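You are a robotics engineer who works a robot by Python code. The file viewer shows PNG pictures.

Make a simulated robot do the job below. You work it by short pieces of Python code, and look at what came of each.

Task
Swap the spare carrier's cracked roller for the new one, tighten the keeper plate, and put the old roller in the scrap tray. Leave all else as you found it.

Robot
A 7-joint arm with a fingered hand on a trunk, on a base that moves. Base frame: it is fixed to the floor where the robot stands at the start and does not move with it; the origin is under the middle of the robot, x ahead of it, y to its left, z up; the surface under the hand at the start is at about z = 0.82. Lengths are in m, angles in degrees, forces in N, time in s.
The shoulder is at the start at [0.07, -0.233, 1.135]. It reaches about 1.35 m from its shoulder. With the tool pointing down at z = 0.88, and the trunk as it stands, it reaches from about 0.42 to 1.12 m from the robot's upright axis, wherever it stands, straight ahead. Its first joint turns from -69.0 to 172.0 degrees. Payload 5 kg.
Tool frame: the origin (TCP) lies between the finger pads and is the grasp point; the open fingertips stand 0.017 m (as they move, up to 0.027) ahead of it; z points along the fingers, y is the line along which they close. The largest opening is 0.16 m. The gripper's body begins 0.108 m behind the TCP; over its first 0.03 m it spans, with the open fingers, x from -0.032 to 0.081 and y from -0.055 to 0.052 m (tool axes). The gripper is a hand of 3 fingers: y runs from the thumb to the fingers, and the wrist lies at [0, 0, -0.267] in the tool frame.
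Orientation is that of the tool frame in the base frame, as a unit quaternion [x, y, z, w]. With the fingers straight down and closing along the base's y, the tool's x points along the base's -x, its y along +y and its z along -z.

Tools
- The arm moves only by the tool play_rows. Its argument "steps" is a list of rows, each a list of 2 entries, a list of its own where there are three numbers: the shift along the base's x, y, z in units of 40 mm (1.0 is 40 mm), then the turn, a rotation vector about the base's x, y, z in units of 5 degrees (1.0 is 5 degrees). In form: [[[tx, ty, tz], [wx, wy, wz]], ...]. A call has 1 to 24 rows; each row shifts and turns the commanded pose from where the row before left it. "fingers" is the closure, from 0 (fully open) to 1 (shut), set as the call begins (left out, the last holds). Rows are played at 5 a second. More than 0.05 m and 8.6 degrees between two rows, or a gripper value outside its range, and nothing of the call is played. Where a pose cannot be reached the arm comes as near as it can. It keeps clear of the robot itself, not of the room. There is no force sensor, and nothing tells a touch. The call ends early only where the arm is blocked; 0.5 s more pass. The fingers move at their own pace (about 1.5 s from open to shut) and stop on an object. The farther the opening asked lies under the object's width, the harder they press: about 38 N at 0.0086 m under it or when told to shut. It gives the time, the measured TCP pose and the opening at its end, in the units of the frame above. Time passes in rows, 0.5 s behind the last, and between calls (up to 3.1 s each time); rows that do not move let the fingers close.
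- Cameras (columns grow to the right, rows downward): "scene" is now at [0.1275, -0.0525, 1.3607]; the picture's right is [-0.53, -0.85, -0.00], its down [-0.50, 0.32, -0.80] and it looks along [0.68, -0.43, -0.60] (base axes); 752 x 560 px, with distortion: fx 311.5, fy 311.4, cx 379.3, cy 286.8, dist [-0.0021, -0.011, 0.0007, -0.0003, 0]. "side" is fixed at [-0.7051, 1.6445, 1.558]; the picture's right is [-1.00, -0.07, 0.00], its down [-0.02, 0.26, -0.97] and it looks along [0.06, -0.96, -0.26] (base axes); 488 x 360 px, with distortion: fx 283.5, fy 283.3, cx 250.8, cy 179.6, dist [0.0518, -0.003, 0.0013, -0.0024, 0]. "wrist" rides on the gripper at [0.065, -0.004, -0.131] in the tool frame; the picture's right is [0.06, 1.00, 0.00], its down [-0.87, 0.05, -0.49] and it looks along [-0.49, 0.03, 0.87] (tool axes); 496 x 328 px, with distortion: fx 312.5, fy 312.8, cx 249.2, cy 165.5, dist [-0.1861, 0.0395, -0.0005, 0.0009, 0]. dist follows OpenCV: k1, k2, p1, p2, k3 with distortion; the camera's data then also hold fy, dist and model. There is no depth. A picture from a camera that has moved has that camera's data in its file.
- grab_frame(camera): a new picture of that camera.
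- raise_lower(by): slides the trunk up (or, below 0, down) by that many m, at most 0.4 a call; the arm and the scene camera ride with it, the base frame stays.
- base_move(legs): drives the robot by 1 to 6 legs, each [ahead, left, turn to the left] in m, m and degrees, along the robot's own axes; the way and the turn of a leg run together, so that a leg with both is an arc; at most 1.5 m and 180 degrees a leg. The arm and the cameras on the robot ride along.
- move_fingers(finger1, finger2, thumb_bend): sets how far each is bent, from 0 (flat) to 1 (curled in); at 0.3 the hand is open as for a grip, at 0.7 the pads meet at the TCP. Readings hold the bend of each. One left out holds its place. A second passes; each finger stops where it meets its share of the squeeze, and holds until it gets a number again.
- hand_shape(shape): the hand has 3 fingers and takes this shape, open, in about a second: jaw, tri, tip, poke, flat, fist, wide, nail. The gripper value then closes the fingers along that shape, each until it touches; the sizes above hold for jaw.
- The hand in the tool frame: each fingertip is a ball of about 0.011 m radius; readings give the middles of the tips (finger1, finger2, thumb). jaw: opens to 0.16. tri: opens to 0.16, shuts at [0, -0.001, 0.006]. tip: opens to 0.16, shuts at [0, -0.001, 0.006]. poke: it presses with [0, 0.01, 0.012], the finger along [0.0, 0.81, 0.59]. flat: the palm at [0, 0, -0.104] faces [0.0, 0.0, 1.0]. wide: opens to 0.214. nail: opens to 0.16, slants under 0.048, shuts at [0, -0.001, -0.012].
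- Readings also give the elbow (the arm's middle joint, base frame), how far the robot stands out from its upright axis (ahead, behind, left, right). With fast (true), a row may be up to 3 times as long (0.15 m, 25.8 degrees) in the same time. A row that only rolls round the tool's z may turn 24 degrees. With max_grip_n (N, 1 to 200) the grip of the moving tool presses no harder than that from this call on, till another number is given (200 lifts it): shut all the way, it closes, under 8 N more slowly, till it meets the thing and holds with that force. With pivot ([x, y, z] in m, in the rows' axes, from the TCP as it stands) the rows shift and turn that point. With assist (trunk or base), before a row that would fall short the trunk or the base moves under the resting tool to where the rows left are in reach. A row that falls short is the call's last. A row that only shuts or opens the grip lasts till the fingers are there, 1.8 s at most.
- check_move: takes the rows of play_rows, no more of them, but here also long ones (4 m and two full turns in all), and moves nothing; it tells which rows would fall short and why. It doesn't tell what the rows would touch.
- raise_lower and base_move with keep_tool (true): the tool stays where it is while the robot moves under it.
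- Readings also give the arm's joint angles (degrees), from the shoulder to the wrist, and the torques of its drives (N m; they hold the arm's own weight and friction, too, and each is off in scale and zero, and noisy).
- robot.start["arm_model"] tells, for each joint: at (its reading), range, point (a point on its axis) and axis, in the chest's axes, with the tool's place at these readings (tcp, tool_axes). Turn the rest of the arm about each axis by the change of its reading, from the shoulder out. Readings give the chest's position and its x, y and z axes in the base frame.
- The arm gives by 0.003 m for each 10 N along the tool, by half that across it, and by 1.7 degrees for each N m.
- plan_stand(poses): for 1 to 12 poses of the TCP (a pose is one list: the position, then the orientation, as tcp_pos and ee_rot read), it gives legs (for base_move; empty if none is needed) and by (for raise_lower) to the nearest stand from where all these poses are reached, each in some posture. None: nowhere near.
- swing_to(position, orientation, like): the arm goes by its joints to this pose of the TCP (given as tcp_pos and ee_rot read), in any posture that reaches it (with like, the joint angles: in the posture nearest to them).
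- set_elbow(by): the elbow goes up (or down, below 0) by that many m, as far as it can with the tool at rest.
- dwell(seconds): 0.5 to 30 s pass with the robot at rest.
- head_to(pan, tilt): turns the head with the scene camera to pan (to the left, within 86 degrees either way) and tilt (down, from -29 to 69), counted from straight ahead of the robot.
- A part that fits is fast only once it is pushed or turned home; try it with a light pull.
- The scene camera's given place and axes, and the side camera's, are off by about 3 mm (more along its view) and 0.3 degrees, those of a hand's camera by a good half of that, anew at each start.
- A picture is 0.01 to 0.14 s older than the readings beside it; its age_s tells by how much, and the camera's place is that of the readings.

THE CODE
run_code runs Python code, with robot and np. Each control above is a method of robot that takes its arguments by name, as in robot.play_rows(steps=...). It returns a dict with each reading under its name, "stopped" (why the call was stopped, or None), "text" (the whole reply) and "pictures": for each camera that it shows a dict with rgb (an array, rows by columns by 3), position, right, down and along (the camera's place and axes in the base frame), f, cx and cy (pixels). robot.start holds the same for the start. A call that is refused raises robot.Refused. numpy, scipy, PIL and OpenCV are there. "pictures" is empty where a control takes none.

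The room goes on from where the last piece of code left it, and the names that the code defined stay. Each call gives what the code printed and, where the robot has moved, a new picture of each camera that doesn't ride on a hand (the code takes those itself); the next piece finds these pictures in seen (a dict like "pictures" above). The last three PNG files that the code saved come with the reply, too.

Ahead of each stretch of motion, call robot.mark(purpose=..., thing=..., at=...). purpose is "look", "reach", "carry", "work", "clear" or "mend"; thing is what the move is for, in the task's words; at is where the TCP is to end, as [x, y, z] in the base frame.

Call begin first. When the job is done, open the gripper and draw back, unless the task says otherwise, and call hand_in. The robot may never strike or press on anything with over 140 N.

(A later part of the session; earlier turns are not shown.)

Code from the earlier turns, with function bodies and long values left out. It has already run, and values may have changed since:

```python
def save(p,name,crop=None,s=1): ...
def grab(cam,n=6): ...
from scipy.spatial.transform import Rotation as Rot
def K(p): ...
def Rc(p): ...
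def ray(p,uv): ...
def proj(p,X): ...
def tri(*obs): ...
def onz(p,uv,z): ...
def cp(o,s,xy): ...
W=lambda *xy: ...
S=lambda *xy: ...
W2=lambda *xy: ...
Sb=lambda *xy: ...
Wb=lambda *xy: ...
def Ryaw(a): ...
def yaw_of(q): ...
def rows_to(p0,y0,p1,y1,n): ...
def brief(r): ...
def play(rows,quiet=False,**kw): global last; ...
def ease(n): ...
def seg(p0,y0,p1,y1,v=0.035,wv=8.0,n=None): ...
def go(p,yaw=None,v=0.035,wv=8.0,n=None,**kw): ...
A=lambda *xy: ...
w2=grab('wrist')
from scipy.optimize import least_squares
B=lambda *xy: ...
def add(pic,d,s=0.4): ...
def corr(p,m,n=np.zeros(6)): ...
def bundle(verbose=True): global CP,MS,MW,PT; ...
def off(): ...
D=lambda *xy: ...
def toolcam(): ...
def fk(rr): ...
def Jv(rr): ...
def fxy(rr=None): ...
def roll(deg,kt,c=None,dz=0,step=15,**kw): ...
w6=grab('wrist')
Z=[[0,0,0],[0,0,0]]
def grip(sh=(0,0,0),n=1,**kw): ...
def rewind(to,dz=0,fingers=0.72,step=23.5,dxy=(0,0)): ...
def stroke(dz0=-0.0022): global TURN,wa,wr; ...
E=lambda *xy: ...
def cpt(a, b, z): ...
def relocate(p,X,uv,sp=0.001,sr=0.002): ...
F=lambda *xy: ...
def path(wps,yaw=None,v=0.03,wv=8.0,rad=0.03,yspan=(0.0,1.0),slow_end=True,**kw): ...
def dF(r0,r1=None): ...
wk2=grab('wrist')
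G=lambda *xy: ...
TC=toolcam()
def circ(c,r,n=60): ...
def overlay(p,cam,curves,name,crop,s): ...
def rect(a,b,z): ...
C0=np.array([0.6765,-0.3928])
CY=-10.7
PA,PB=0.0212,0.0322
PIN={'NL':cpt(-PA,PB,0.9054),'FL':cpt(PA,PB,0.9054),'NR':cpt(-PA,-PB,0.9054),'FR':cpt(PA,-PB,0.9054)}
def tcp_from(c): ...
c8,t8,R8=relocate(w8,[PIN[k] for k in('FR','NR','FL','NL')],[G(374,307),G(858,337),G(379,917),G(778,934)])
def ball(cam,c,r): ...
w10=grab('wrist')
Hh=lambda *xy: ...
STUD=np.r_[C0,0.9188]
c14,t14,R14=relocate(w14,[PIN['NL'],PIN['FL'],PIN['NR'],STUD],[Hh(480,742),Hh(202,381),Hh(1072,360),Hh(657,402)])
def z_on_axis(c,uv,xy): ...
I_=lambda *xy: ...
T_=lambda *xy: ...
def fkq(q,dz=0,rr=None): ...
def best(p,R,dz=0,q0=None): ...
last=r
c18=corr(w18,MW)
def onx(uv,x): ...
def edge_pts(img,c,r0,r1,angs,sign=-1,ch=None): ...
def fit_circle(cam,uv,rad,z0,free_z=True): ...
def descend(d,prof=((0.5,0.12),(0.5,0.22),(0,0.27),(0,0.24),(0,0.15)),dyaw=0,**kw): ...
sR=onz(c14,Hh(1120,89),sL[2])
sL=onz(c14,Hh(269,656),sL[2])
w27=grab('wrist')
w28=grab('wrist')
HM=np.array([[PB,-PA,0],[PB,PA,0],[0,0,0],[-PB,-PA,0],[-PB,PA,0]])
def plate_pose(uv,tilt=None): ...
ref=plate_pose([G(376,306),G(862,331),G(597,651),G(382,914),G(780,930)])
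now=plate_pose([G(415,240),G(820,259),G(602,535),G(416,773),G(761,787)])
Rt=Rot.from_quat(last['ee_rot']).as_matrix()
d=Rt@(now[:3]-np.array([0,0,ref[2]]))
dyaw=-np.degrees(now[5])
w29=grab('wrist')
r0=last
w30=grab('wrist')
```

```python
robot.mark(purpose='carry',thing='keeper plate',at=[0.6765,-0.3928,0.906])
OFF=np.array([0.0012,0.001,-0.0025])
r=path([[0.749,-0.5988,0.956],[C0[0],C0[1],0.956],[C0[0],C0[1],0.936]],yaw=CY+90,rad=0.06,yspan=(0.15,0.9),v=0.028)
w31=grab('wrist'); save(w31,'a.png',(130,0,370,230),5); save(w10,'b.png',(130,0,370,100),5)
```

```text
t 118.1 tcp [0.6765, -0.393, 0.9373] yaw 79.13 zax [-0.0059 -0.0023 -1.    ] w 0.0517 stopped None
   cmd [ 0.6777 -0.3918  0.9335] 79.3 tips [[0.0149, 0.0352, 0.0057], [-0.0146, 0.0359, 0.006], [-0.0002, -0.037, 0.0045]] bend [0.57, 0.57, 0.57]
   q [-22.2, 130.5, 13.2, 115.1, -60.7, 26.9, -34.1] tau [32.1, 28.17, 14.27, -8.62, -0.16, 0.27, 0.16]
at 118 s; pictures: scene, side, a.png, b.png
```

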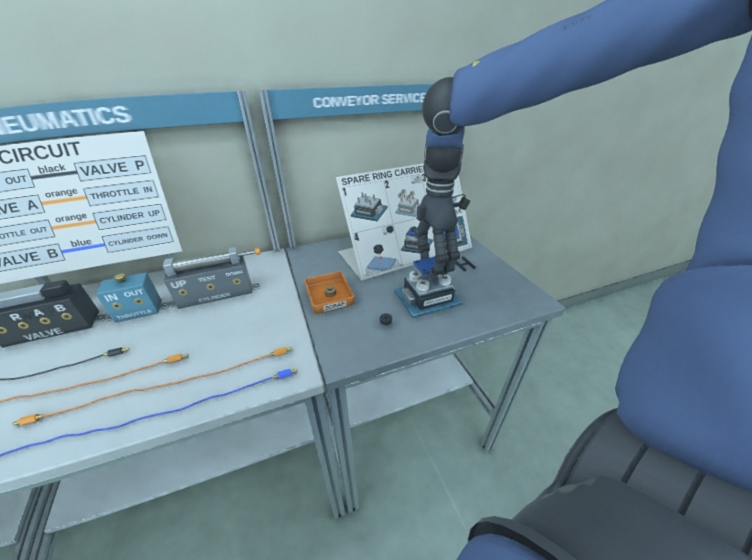

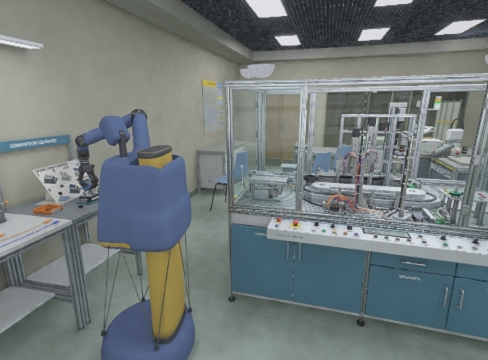

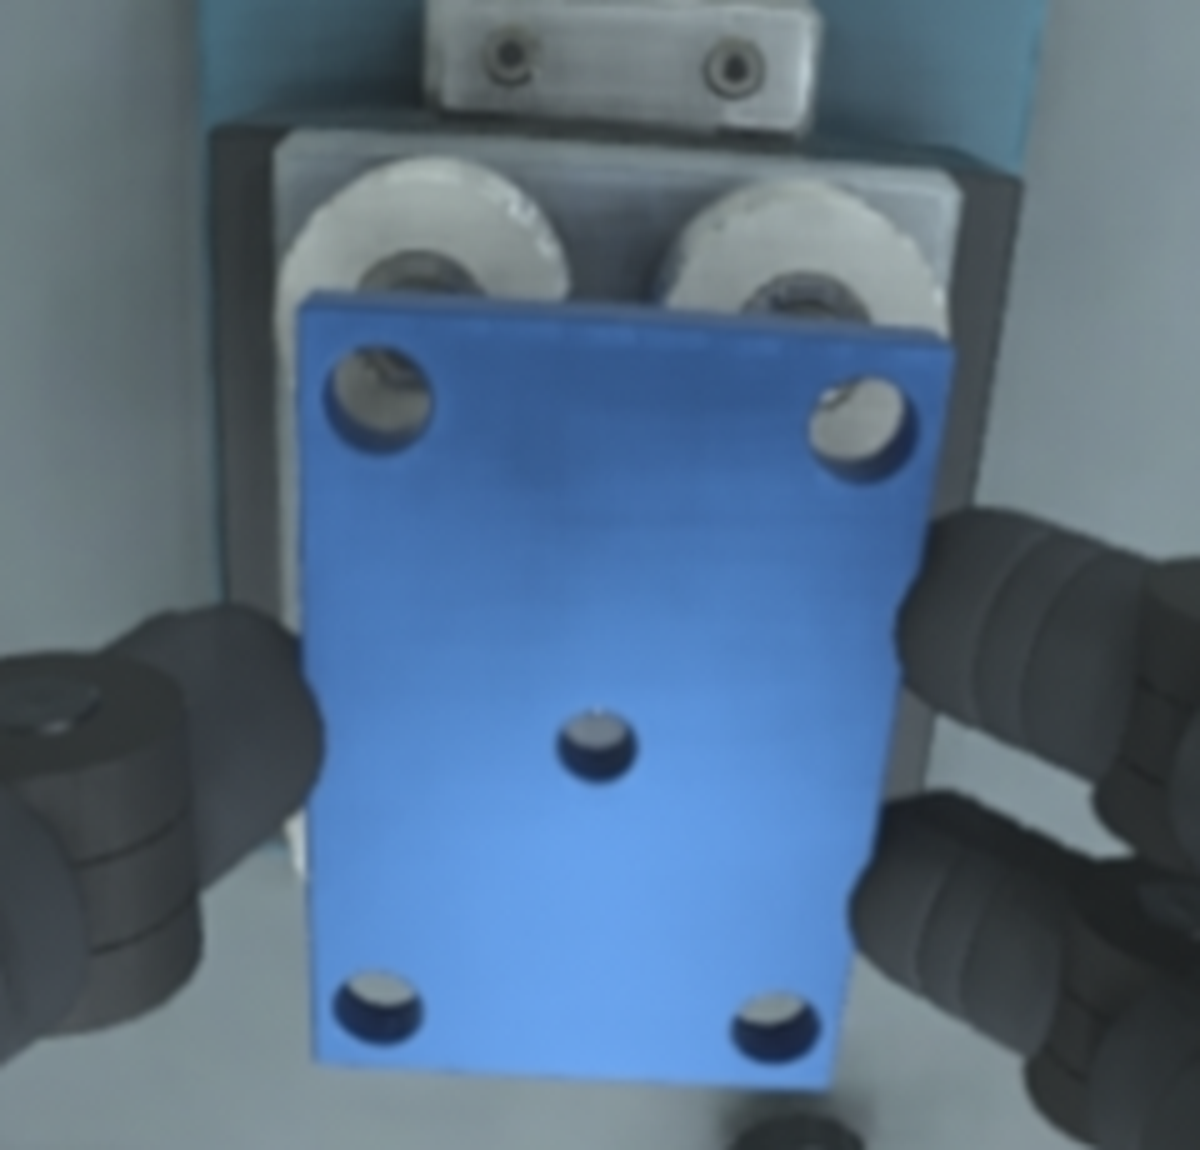

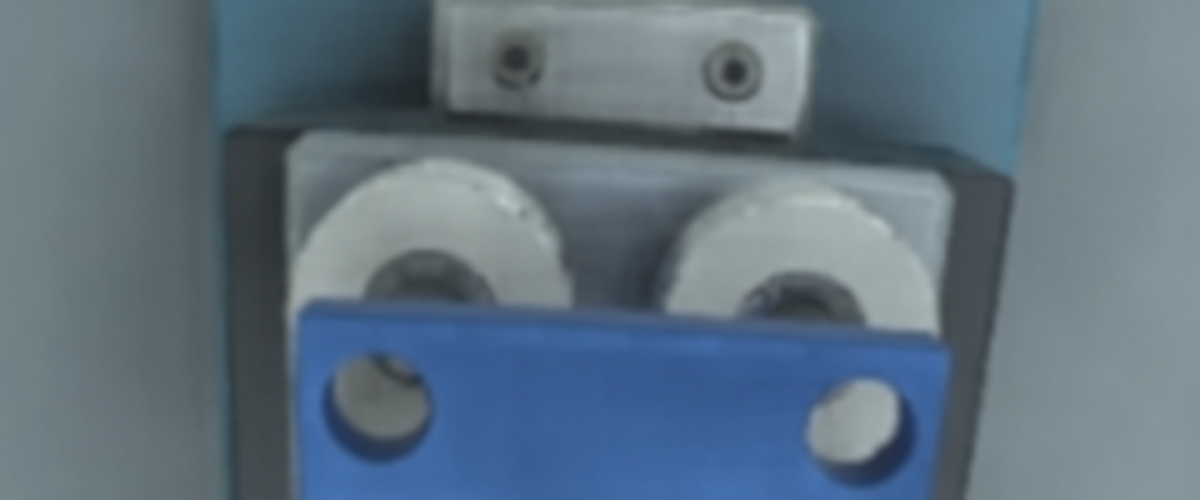

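```python
def tocar(X): return Rot.from_euler('z',-CY,degrees=True).apply(np.array(X)-np.r_[C0,0])
print(tocar(sR),tocar(sL))
G0=lambda *xy:cp((130,0),5,xy)
bNL,e_=tri((c14,Hh(503,863)),(c18,Wb(1105,178))); print('body NL corner',tocar(bNL),e_)
zb=bNL[2]
bFR=onz(CP['w7'],G(190,36),zb); bNR=onz(CP['w7'],G(1040,90),zb); print(tocar(bFR),tocar(bNR),tocar(onz(c8,G(150,45),zb)),tocar(onz(c8,G(1091,103),zb)))
sRf=cpt(0.0134,-0.0588,0.86); sRn=cpt(-0.0134,-0.0588,0.86)
FE=[sRf,sRn,bFR,bNR]
c10,t10,R10=relocate(w10,FE,[G0(516,59),G0(733,71),G0(227,133),G0(1013,181)])
c31,t31,R31=relocate(w31,FE,[G0(511,54),G0(735,67),G0(213,133),G0(1022,180)],sp=0.0015)
p10=plate_pose([G0(377,408),G0(861,432),G0(598,751),G0(384,1016),G0(780,1031)])
p31=plate_pose([G0(380,400),G0(864,428),G0(597,746),G0(379,1008),G0(775,1027)])
for t_,R_,p_ in((t10,R10,p10),(t31,R31,p31)):
    X=(Rot.from_rotvec(p_[3:]).apply(HM+[0,0,0.0075])+p_[:3])@R_.T+t_
    print(np.array([tocar(x) for x in X]))
```

```text
[-0.0136 -0.059   0.86  ] [-0.0131  0.0584  0.86  ]
body NL corner [-0.048   0.0481  0.8717] [0.0, 0.0]
[ 0.0485 -0.0503  0.8717] [-0.0489 -0.0498  0.8717] [ 0.0487 -0.0505  0.8717] [-0.0488 -0.0504  0.8717]
shift [ 0.0005  0.0016 -0.0007  0.0024 -0.0004 -0.0019] res [ 0.6  0.6 -0.7  0.7 -0.2 -0.8  0.3 -0.3] tcp [ 0.6767 -0.3942  0.9417] yaw 79.01 z [-0.002   0.0029 -1.    ]
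shift [ 0.      0.0018 -0.0006  0.0021 -0.     -0.0024] res [ 0.6  0.9 -0.9  0.8 -0.2 -1.1  0.5 -0.4] tcp [ 0.6768 -0.3932  0.9355] yaw 78.94 z [-0.005  -0.0008 -1.    ]
plate in tool [-0.0002  0.0003  0.003 ] [ 0.3369 -0.5787 -0.4229] [-0.2 -0.  -0.   0.2  0.3 -0.  -0.2 -0.2  0.2 -0. ]
plate in tool [0.0003 0.0001 0.0032] [ 0.4259 -0.4068  0.2475] [-0.2 -0.1 -0.1  0.4  0.2 -0.2 -0.1 -0.1  0.2 -0. ]
[[ 0.0215 -0.0332  0.9309]
 [-0.0209 -0.0333  0.9307]
 [ 0.0003 -0.001   0.9312]
 [ 0.0214  0.0312  0.9317]
 [-0.021   0.0311  0.9315]]
[[ 0.0211 -0.033   0.9247]
 [-0.0213 -0.0325  0.9246]
 [ 0.0002 -0.0006  0.9248]
 [ 0.0218  0.0314  0.925 ]
 [-0.0206  0.0319  0.9249]]
at 118 s; pictures: none, as the robot has not moved
```

```python
r0=last
r=descend(np.array([-0.0001,0.0004,-0.0155]),prof=((1,0.15),(0,0.25),(0,0.3),(0,0.3)),dyaw=0.55); print(dF(r0),fxy())
w32=grab('wrist'); save(w32,'a.png',(130,0,370,230),5)
```

```text
t 119.3 tcp [0.6769, -0.3938, 0.922] yaw 79.45 zax [-0.0087 -0.002  -1.    ] w 0.0517 stopped None
   cmd [ 0.6776 -0.3914  0.918 ] 79.85 tips [[0.0149, 0.0352, 0.0057], [-0.0146, 0.0359, 0.006], [-0.0002, -0.037, 0.0045]] bend [0.57, 0.57, 0.57]
   q [-23.4, 130.1, 13.0, 115.4, -59.8, 25.7, -34.2] tau [32.45, 27.86, 13.84, -8.36, -0.3, 0.04, 0.23]
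[-0.0274  0.7102  0.1076] [0.0446 1.0055]
at 119 s; pictures: scene, side, a.png
```

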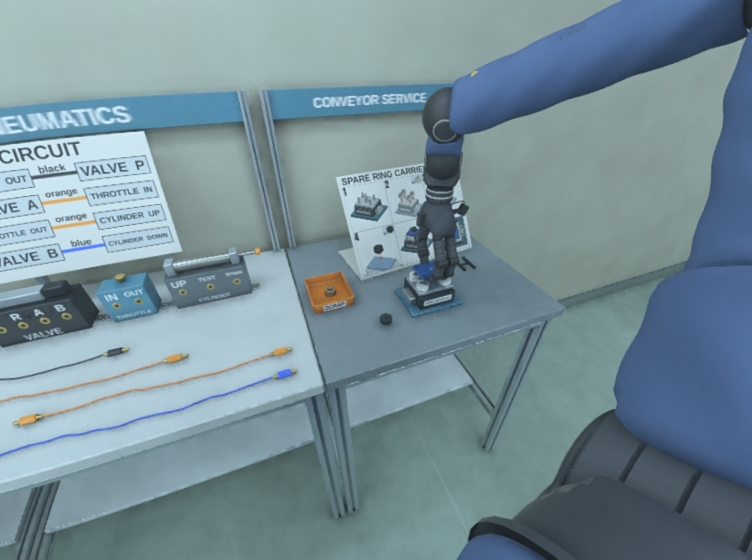

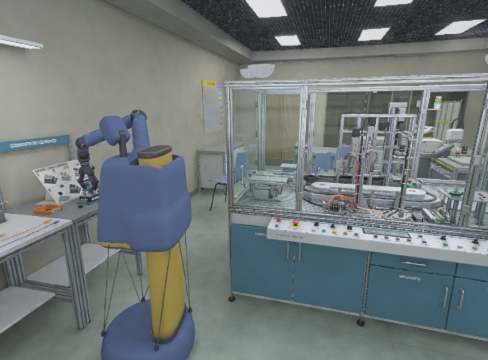

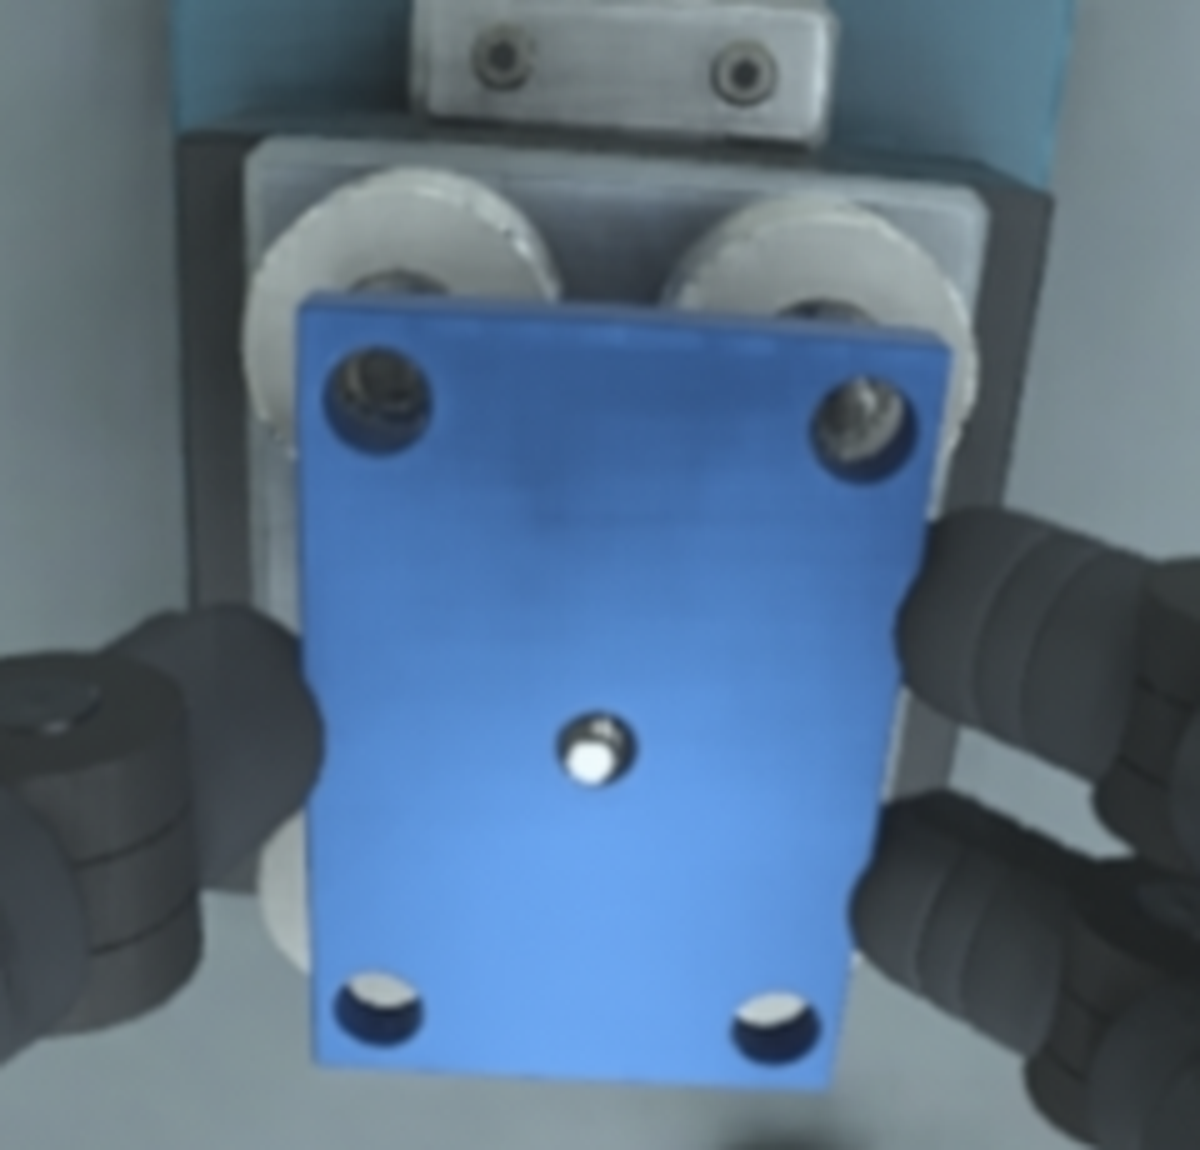

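```python
r=descend(np.array([0.0006,0.0005,-0.0155]),prof=((1,0.12),(0,0.22),(0,0.25),(0,0.25),(0,0.16))); print(dF(r0),fxy())
w33=grab('wrist'); save(w33,'a.png',(130,20,370,230),5)
```

```text
t 120.5 tcp [0.678, -0.3925, 0.9082] yaw 79.61 zax [-0.0087 -0.002  -1.    ] w 0.0517 stopped None
   cmd [ 0.6782 -0.3909  0.9025] 79.85 tips [[0.0149, 0.0352, 0.0057], [-0.0146, 0.0359, 0.006], [-0.0002, -0.037, 0.0045]] bend [0.57, 0.57, 0.57]
   q [-24.7, 129.7, 13.0, 115.6, -58.9, 24.4, -33.8] tau [30.64, 28.14, 14.12, -7.77, 0.09, 0.2, 0.23]
[-0.5381 -0.6511  2.3777] [-0.3434 -0.2451]
at 121 s; pictures: scene, side, a.png
```

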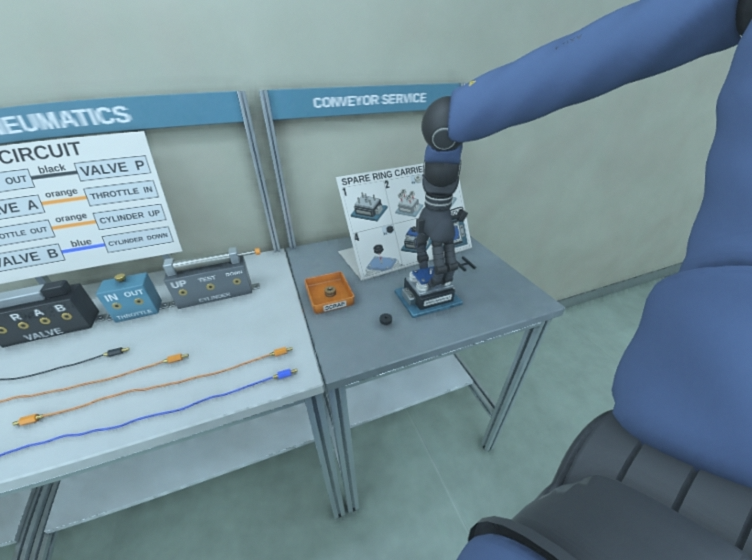

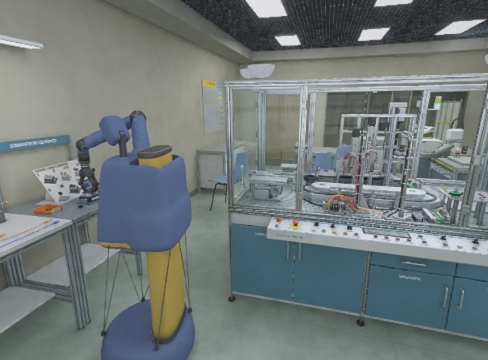

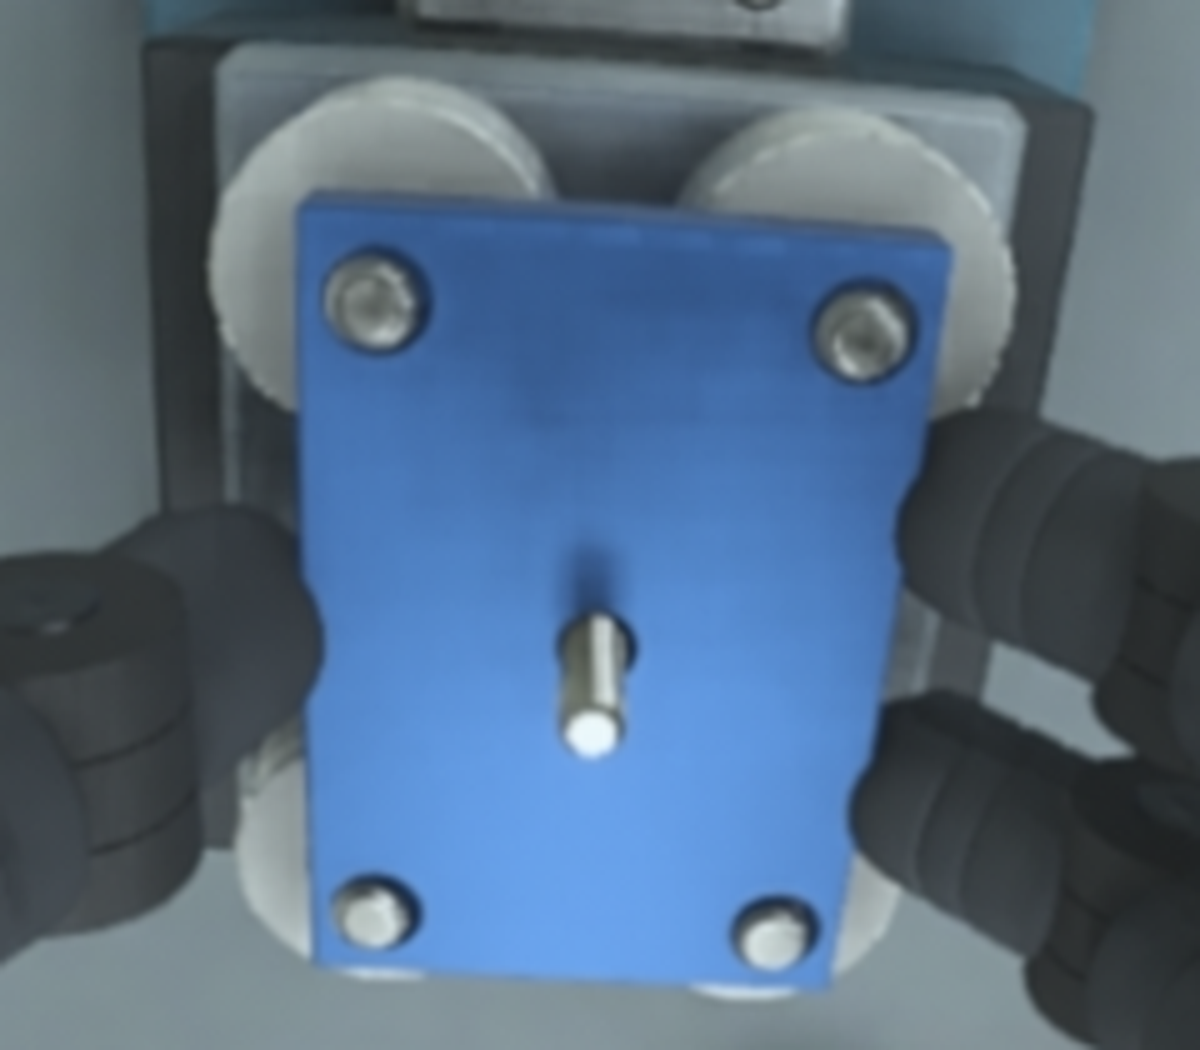

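```python
robot.mark(purpose='clear',thing='keeper plate',at=[0.677,-0.393,0.95])
r=play([Z],fingers=0.58)
w34=grab('wrist'); save(w34,'b.png',(130,20,370,230),4)
KP=np.array([0.6548,-0.2408])
robot.mark(purpose='reach',thing='keeper plate knob',at=[float(KP[0]),float(KP[1]),0.841])
OFF=np.array([0.0008,0.001,-0.0035])
r=path([[0.6775,-0.3925,0.96],[KP[0],KP[1],0.96],[KP[0],KP[1],0.868]],yaw=130,rad=0.045,yspan=(0.2,0.9),v=0.035)
w35=grab('wrist'); save(w35,'a.png',None,2.5)
```

```text
t 121.7 tcp [0.6768, -0.3918, 0.9055] yaw 79.54 zax [-0.0044 -0.001  -1.    ] w 0.0674 stopped None
   cmd [ 0.6782 -0.3909  0.9025] 79.85 tips [[0.0137, 0.0445, 0.0065], [-0.015, 0.0444, 0.0057], [-0.0005, -0.0459, 0.0047]] bend [0.54, 0.53, 0.53]
   q [-24.7, 129.7, 13.0, 115.6, -58.9, 24.4, -33.8] tau [31.84, 27.5, 14.1, -8.04, -0.18, 0.17, 0.19]
t 124.3 tcp [0.6552, -0.2415, 0.8671] yaw 129.79 zax [-0.0053 -0.0019 -1.    ] w 0.0675 stopped None
   cmd [ 0.6556 -0.2398  0.8645] 130.0 tips [[0.0137, 0.0445, 0.0065], [-0.015, 0.0444, 0.0057], [-0.0005, -0.0459, 0.0047]] bend [0.53, 0.53, 0.53]
   q [-35.2, 134.1, 26.7, 126.2, -55.9, 17.8, -64.5] tau [35.2, 19.02, 13.26, -6.09, -0.08, 0.19, 0.17]
at 124 s; pictures: scene, side, b.png, a.png
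```

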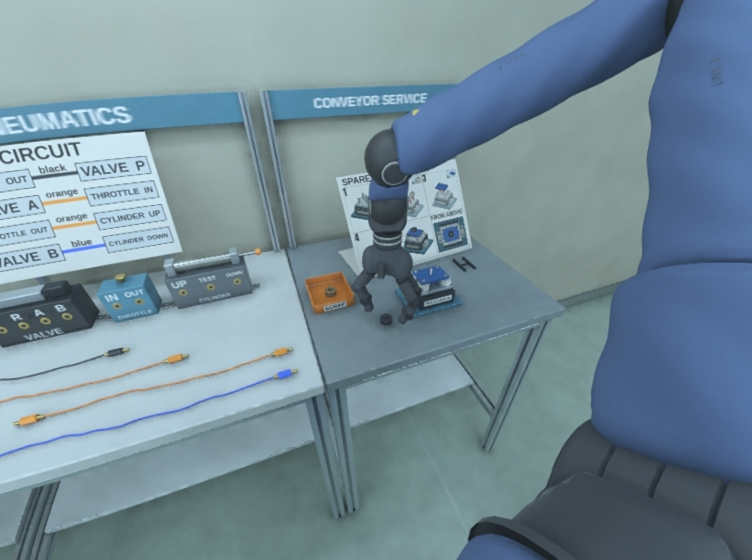

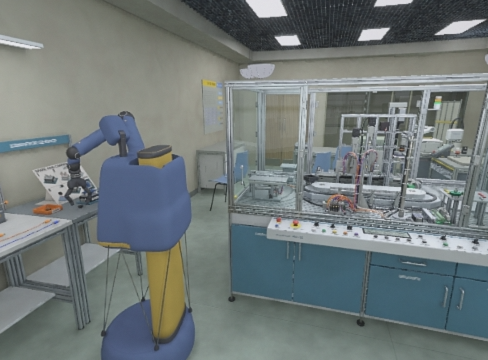

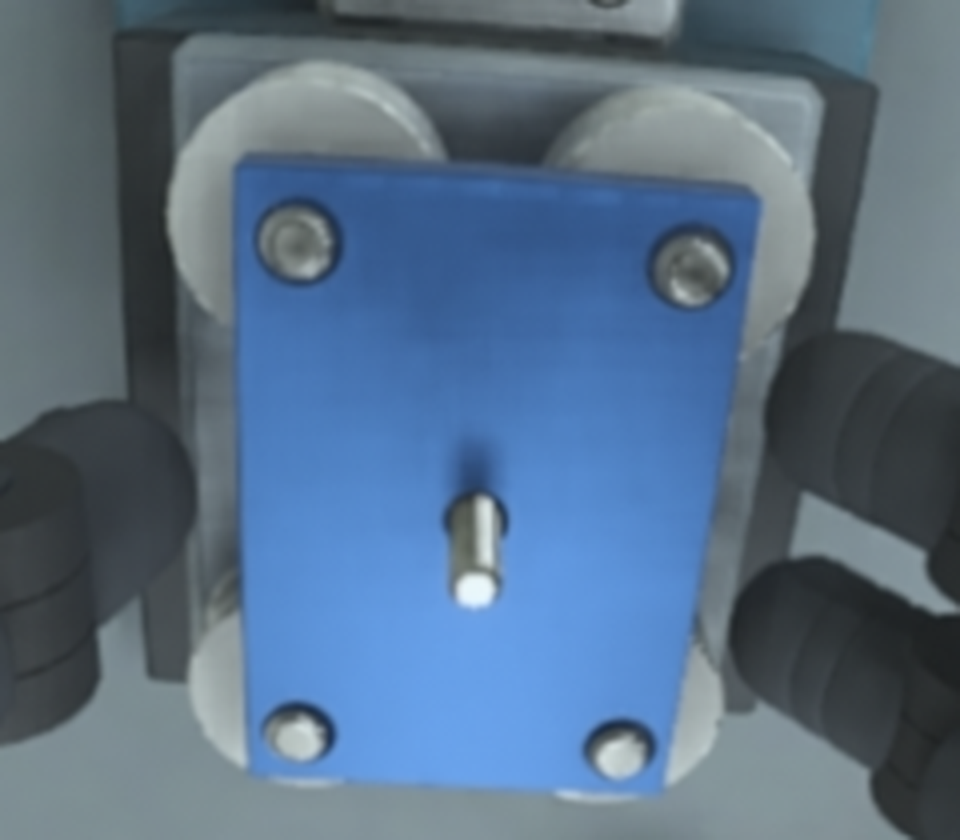

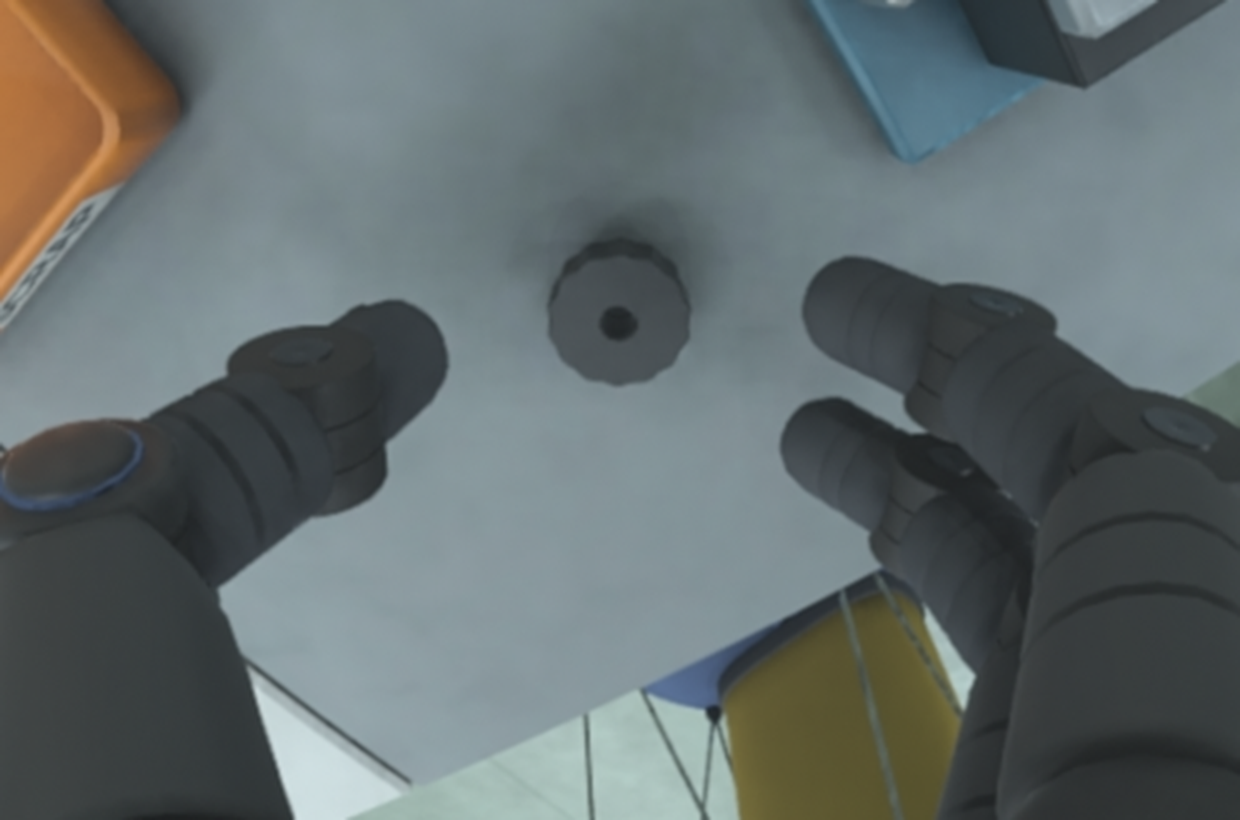

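```python
e2_=edge_pts(w2['rgb'],B(507,787),22,34,np.arange(0,181,4),sign=1,ch=lambda a:a[...,2])
kc=fit_circle(CP['w2'],e2_,0.015,PT['knob'][2],False); print('knob radius',kc)
KR=kc[0][2]
e=edge_pts(w35['rgb'],Wb(619,323),21,33,np.arange(0,181,4),sign=1); k35=fit_circle(TC,e,KR,0.028); print(k35)
e=edge_pts(wk2['rgb'],cp((150,60),4,(398,355)),25,37,np.arange(0,181,4),sign=1); print('at release',fit_circle(TC,e,KR,0.003))
Rt=Rot.from_quat(last['ee_rot']).as_matrix(); print(np.array(last['tcp_pos'])+Rt@k35[0])
```

```text
knob radius (array([ 0.6765, -0.393 ,  0.0157]), 0.17718146448340333)
(array([ 0.0002, -0.0009,  0.0282]), 0.18333547998635075)
at release (array([0.001 , 0.0001, 0.0028]), 0.17627594486708914)
[ 0.6559 -0.2411  0.8389]
at 124 s; pictures: none, as the robot has not moved
```

```python
d=Rt@(k35[0]-np.array([0,0.0005,0.0008])); r0=last
r=descend(d,fingers=0.73); print(dF(r0))
w36=grab('wrist'); e=edge_pts(w36['rgb'],(249,149),25,38,np.arange(0,181,4),sign=1); k36=fit_circle(TC,e,KR,0.001); print(k36)
assert np.abs(k36[0][:2]).max()<0.0025
r=grip(max_grip_n=20); print(dF(r0))
w37=grab('wrist'); save(w37,'a.png',(150,60,350,240),5)
```

```text
t 125.8 tcp [0.6552, -0.2403, 0.8398] yaw 129.79 zax [-0.0053 -0.0019 -1.    ] w 0.0416 stopped None
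   cmd [ 0.6567 -0.2391  0.8371] 130.0 tips [[0.0148, 0.0316, 0.0069], [-0.0155, 0.0313, 0.006], [-0.0002, -0.0328, 0.0045]] bend [0.59, 0.59, 0.6]
   q [-37.9, 134.3, 26.2, 126.1, -54.2, 15.2, -64.2] tau [36.08, 18.66, 13.45, -5.81, -0.12, 0.22, 0.15]
[ 0.379   0.0441 -1.3826]
(array([ 0.0005, -0.0003,  0.0009]), 0.182102994164152)
t 127.1 tcp [0.6555, -0.2402, 0.8398] yaw 129.79 zax [-0.0027 -0.001  -1.    ] w 0.0211 stopped None
   cmd [ 0.6567 -0.2391  0.8371] 130.0 tips [[0.0153, 0.0227, 0.0071], [-0.0145, 0.0221, 0.006], [-0.0003, -0.0208, 0.0056]] bend [0.64, 0.64, 0.65]
   q [-37.9, 134.2, 26.2, 126.1, -54.2, 15.2, -64.2] tau [35.42, 18.93, 13.12, -5.77, -0.13, 0.13, 0.19]
[ 0.1046  0.1548 -0.1604]
at 127 s; pictures: scene, side, a.png
```

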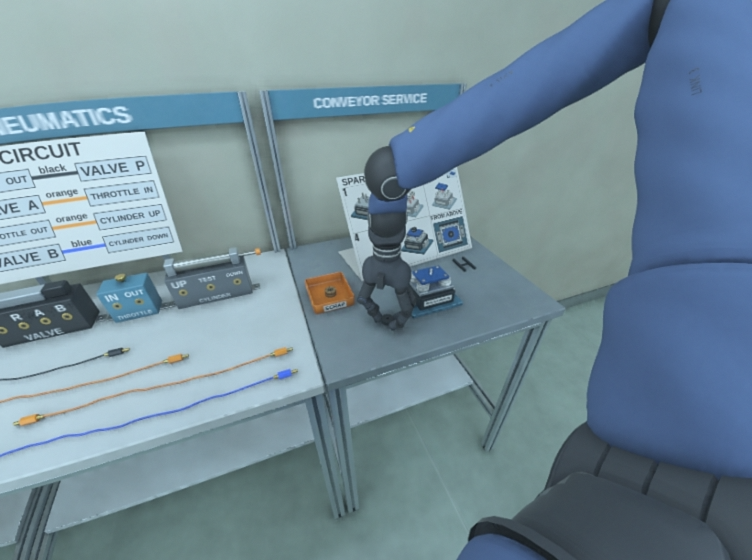

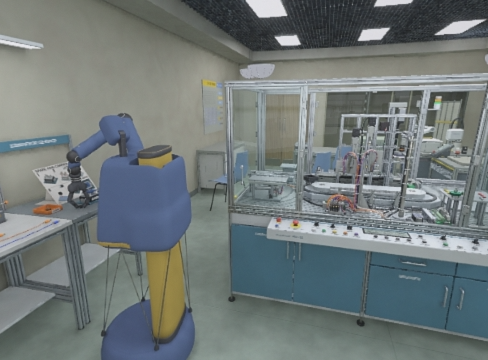

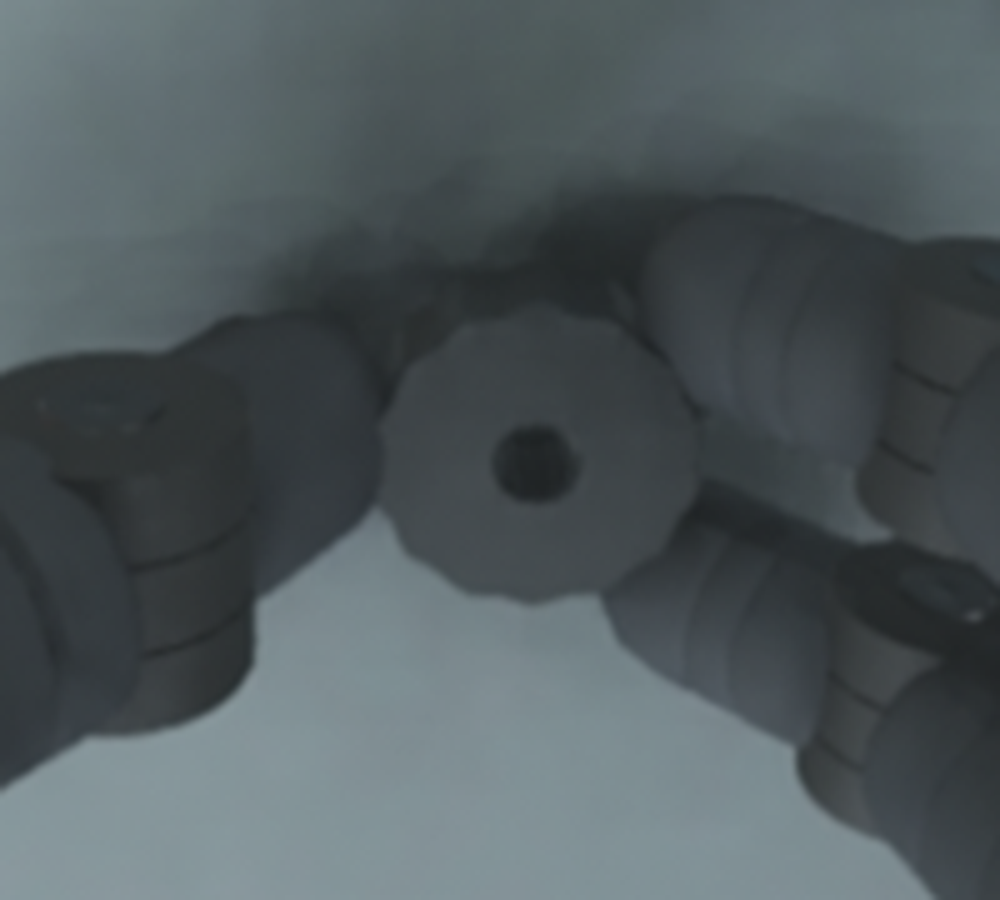

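```python
kk=onz(TC,D(535,463),0.0009); print(kk)
KY=205
tgt=C0-Ryaw(KY).apply([kk[0],kk[1],0])[:2]
robot.mark(purpose='carry',thing='keeper plate knob',at=[float(tgt[0]),float(tgt[1]),0.927])
r=path([[0.6555,-0.2402,0.965],[tgt[0],tgt[1],0.965],[tgt[0],tgt[1],0.946]],yaw=KY,rad=0.05,yspan=(0.2,0.92),v=0.03)
w38=grab('wrist'); save(w38,'a.png',(130,0,370,230),5); print(r['text'])
```

```text
[-0.0003  0.0036  0.0009]
t 130.4 tcp [0.6737, -0.3888, 0.9448] yaw -155.04 zax [ 0.0026  0.0067 -1.    ] w 0.0213 stopped None
   cmd [ 0.676  -0.3884  0.9425] 205.0 tips [[0.015, 0.022, 0.0062], [-0.0152, 0.0211, 0.0058], [-0.0003, -0.0208, 0.0056]] bend [0.64, 0.65, 0.65]
   q [-20.6, 131.7, 11.2, 115.7, -58.3, 27.9, -159.2] tau [31.55, 28.75, 14.26, -8.73, -0.1, 0.18, 0.19]
time: 130.4
tcp_pos: [0.6737, -0.3888, 0.9448]
ee_rot: [0.976, 0.216, 0.002, -0.003]
gripper_width: 0.0213
shape: jaw
bend: [0.64, 0.65, 0.65]
fingertips: [[0.015, 0.022, 0.0062], [-0.0152, 0.0211, 0.0058], [-0.0003, -0.0208, 0.0056]]
joint angles: [-20.6, 131.7, 11.2, 115.7, -58.3, 27.9, -159.2]
joint torques: [31.55, 28.75, 14.26, -8.73, -0.1, 0.18, 0.19]
elbow: [0.2897, -0.5197, 1.4787]
joints allow a turn about the tool's z of: [330.0, -20.0]
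trunk travel left (down, up): [-0.525, 0.415]
robot x, y, heading: [0.0503, 0.1309, -0.4]
stands out: [0.709, 0.28, 0.28, 0.756]
chest position: [0.0533, 0.1253, 1.1352]
chest axes: [[1.0, -0.0013, -0.0032], [0.0013, 1.0, 0.0054], [0.0032, -0.0054, 1.0]]
head pan, tilt: [-32.1, 36.3]
at 130 s; pictures: scene, side, a.png
```

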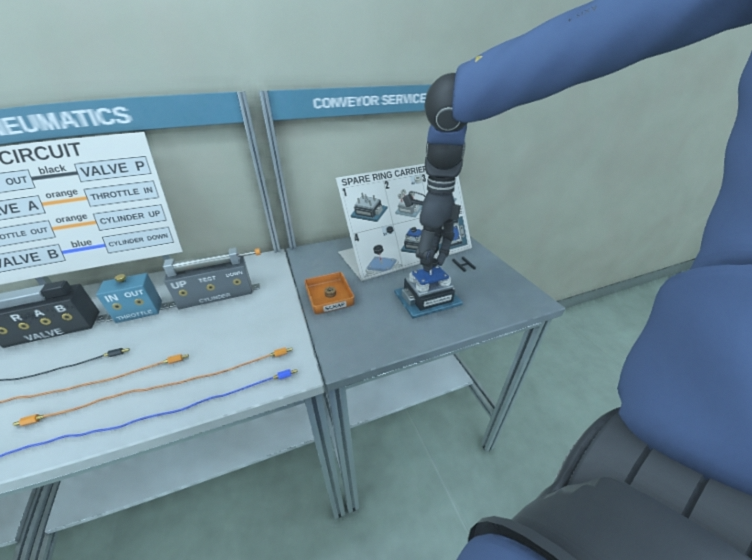

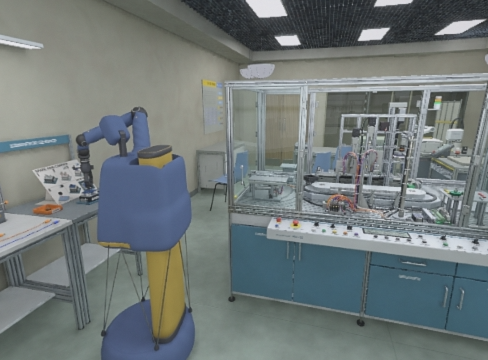

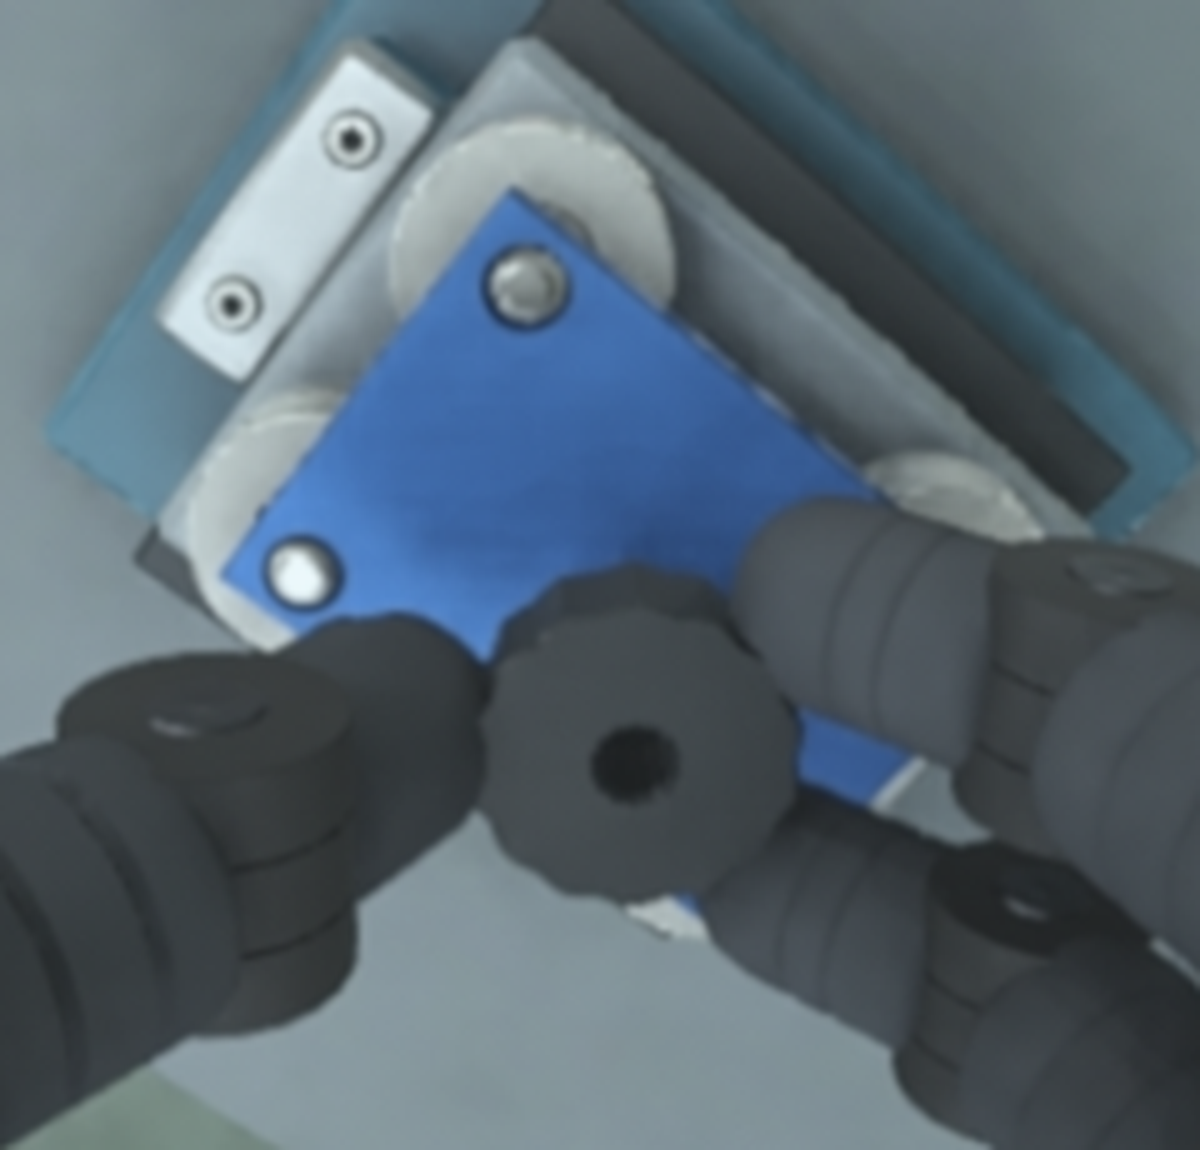

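```python
sLf=cpt(0.0133,0.0585,0.86)
c38,t38,R38=relocate(w38,[PIN['FL'],PIN['NL'],sLf,sL,bFR,bNL],[G0(522,291),G0(298,576),G0(351,140),G0(232,306),G0(1130,468),G0(133,559)],sp=0.002,sr=0.003)
eh=edge_pts(w38['rgb'],G0(635,765),5,12,np.arange(0,360,12),sign=1)
for z in (0.0,0.001,0.002): print(z,fit_circle(TC,eh,0.004,z,False))
e=edge_pts(w38['rgb'],G0(635,765),24,36,list(np.arange(66,165,4)),sign=1,ch=lambda a:a[...,2]); print(fit_circle(TC,e,KR,0.001,False))
kk=np.r_[fit_circle(TC,eh,0.004,0.001,False)[0][:2],0.001]
bot=t38+R38@(kk+[0,0,0.0193]); print('knob bottom',bot,'err',STUD-bot)
overlay(w38,TC,[(circ(kk,KR),(255,0,0)),(circ(kk+[0,0,0.0105],KR),(255,255,0))],'a.png',(210,100,305,195),10)
```

```text
shift [-0.0005  0.0013  0.0005 -0.0101  0.0086 -0.002 ] res [-0.1 -1.5  0.  -0.6 -1.5  1.   0.1 -0.8  0.2  1.6  1.4  0.7] tcp [ 0.6747 -0.3897  0.9455] yaw -155.15 z [-0.0074 -0.0023 -1.    ]
0.0 (array([-0.0001,  0.0036,  0.0041]), 0.09101370800569708)
0.001 (array([-0.0006,  0.0036,  0.0041]), 0.09139828817593745)
0.002 (array([-0.0011,  0.0037,  0.0041]), 0.09178276399777074)
(array([-0.0009,  0.0034,  0.0152]), 0.17125672896646343)
knob bottom [ 0.6755 -0.3933  0.9252] err [ 0.001   0.0005 -0.0064]
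at 130 s; pictures: a.png
```

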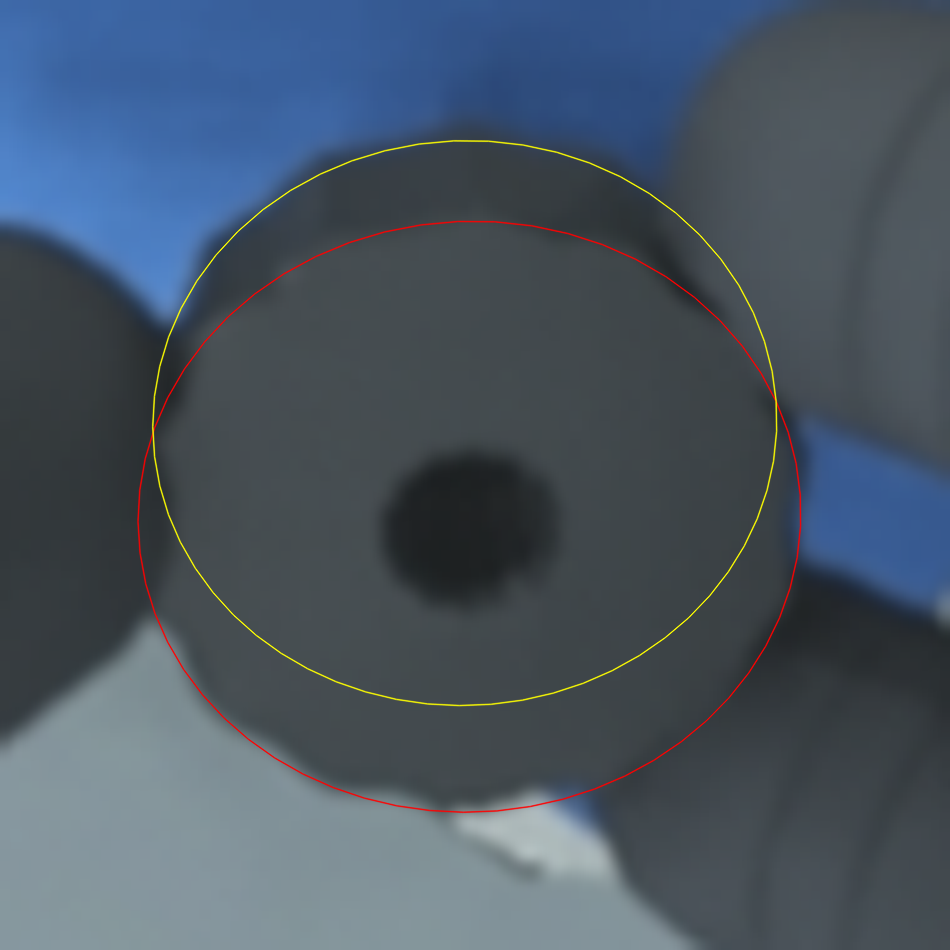

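```python
J_=lambda *xy:cp((185,0),10,xy)
c6,t6,R6=relocate(w6,[PIN['FL'],PIN['NL'],PIN['NR'],STUD],[J_(535,585),D(128,268),D(535,660),D(493,425)],sp=0.001,sr=0.002)
s1,e1=tri((c6,J_(177,172)),(c14,Hh(118,483))); s2,e2=tri((c6,Wb(425,122)),(c14,Hh(269,656)),(c18,Wb(1004,78))); print(tocar(s1),e1,tocar(s2),e2)
s1=onz(c6,J_(177,172),s2[2]); s2b=onz(c6,Wb(425,122),s2[2]); print(tocar(s1),tocar(s2b))
c38,t38,R38=relocate(w38,[PIN['FL'],PIN['NL'],s1,s2b],[G0(522,291),G0(298,576),G0(351,140),G0(232,306)],sp=0.002,sr=0.003)
for z in (0.001,0.003):
    k_=np.r_[fit_circle(TC,eh,0.004,z,False)[0][:2],z]; bot=t38+R38@(k_+[0,0,0.0193]); print(k_,'err',STUD-bot)
print(onz(c38,G0(1130,468),zb),bFR,onz(c38,G0(133,559),zb),bNL)
```

```text
shift [ 0.0006  0.0011 -0.0014 -0.001   0.0011  0.0012] res [-0.3  0.   0.6  0.3 -0.1  0.9 -0.1 -1.1] tcp [ 0.6756 -0.3941  0.9248] yaw -144.8 z [-0.0079 -0.0048 -1.    ]
[0.0148 0.0589 0.861 ] [0.0003, 0.0003] [-0.013   0.0586  0.8601] [0.0004, 0.0002, 0.0002]
[0.0149 0.0589 0.8601] [-0.0129  0.059   0.8601]
shift [-0.0011  0.0001  0.0013 -0.0009  0.0016  0.0013] res [-0.  -0.3 -0.   0.3 -0.   0.2  0.1 -0.1] tcp [ 0.6751 -0.3899  0.9456] yaw -154.95 z [-0.0004  0.007  -1.    ]
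[-0.0006  0.0036  0.001 ] err [ 0.0004  0.0005 -0.0065]
[-0.0016  0.0038  0.003 ] err [ 0.0013  0.001  -0.0045]
[ 0.7169 -0.4498  0.8717] [ 0.7148 -0.4513  0.8717] [ 0.6389 -0.335   0.8717] [ 0.6383 -0.3366  0.8717]
at 130 s; pictures: none, as the robot has not moved
```

```python
r0=last
r=descend(np.array([0.0007,0.0006,-0.0145]),prof=((1,0.15),(0,0.25),(0,0.3),(0,0.3))); print(dF(r0),fxy())
w39=grab('wrist'); save(w39,'a.png',(150,60,350,240),5)
```

```text
t 131.6 tcp [0.6765, -0.3888, 0.9315] yaw -155.18 zax [ 0.0011  0.0043 -1.    ] w 0.0215 stopped None
   cmd [ 0.6767 -0.3878  0.928 ] 205.0 tips [[0.015, 0.022, 0.0062], [-0.0152, 0.0211, 0.0058], [0.0004, -0.0205, 0.0049]] bend [0.64, 0.65, 0.65]
   q [-21.9, 131.5, 11.2, 115.9, -57.5, 26.6, -158.7] tau [31.86, 27.52, 14.7, -8.48, 0.62, 0.09, 0.24]
[-1.5938 -1.3471  1.2761] [-1.745  -1.1163]
at 132 s; pictures: scene, side, a.png
```

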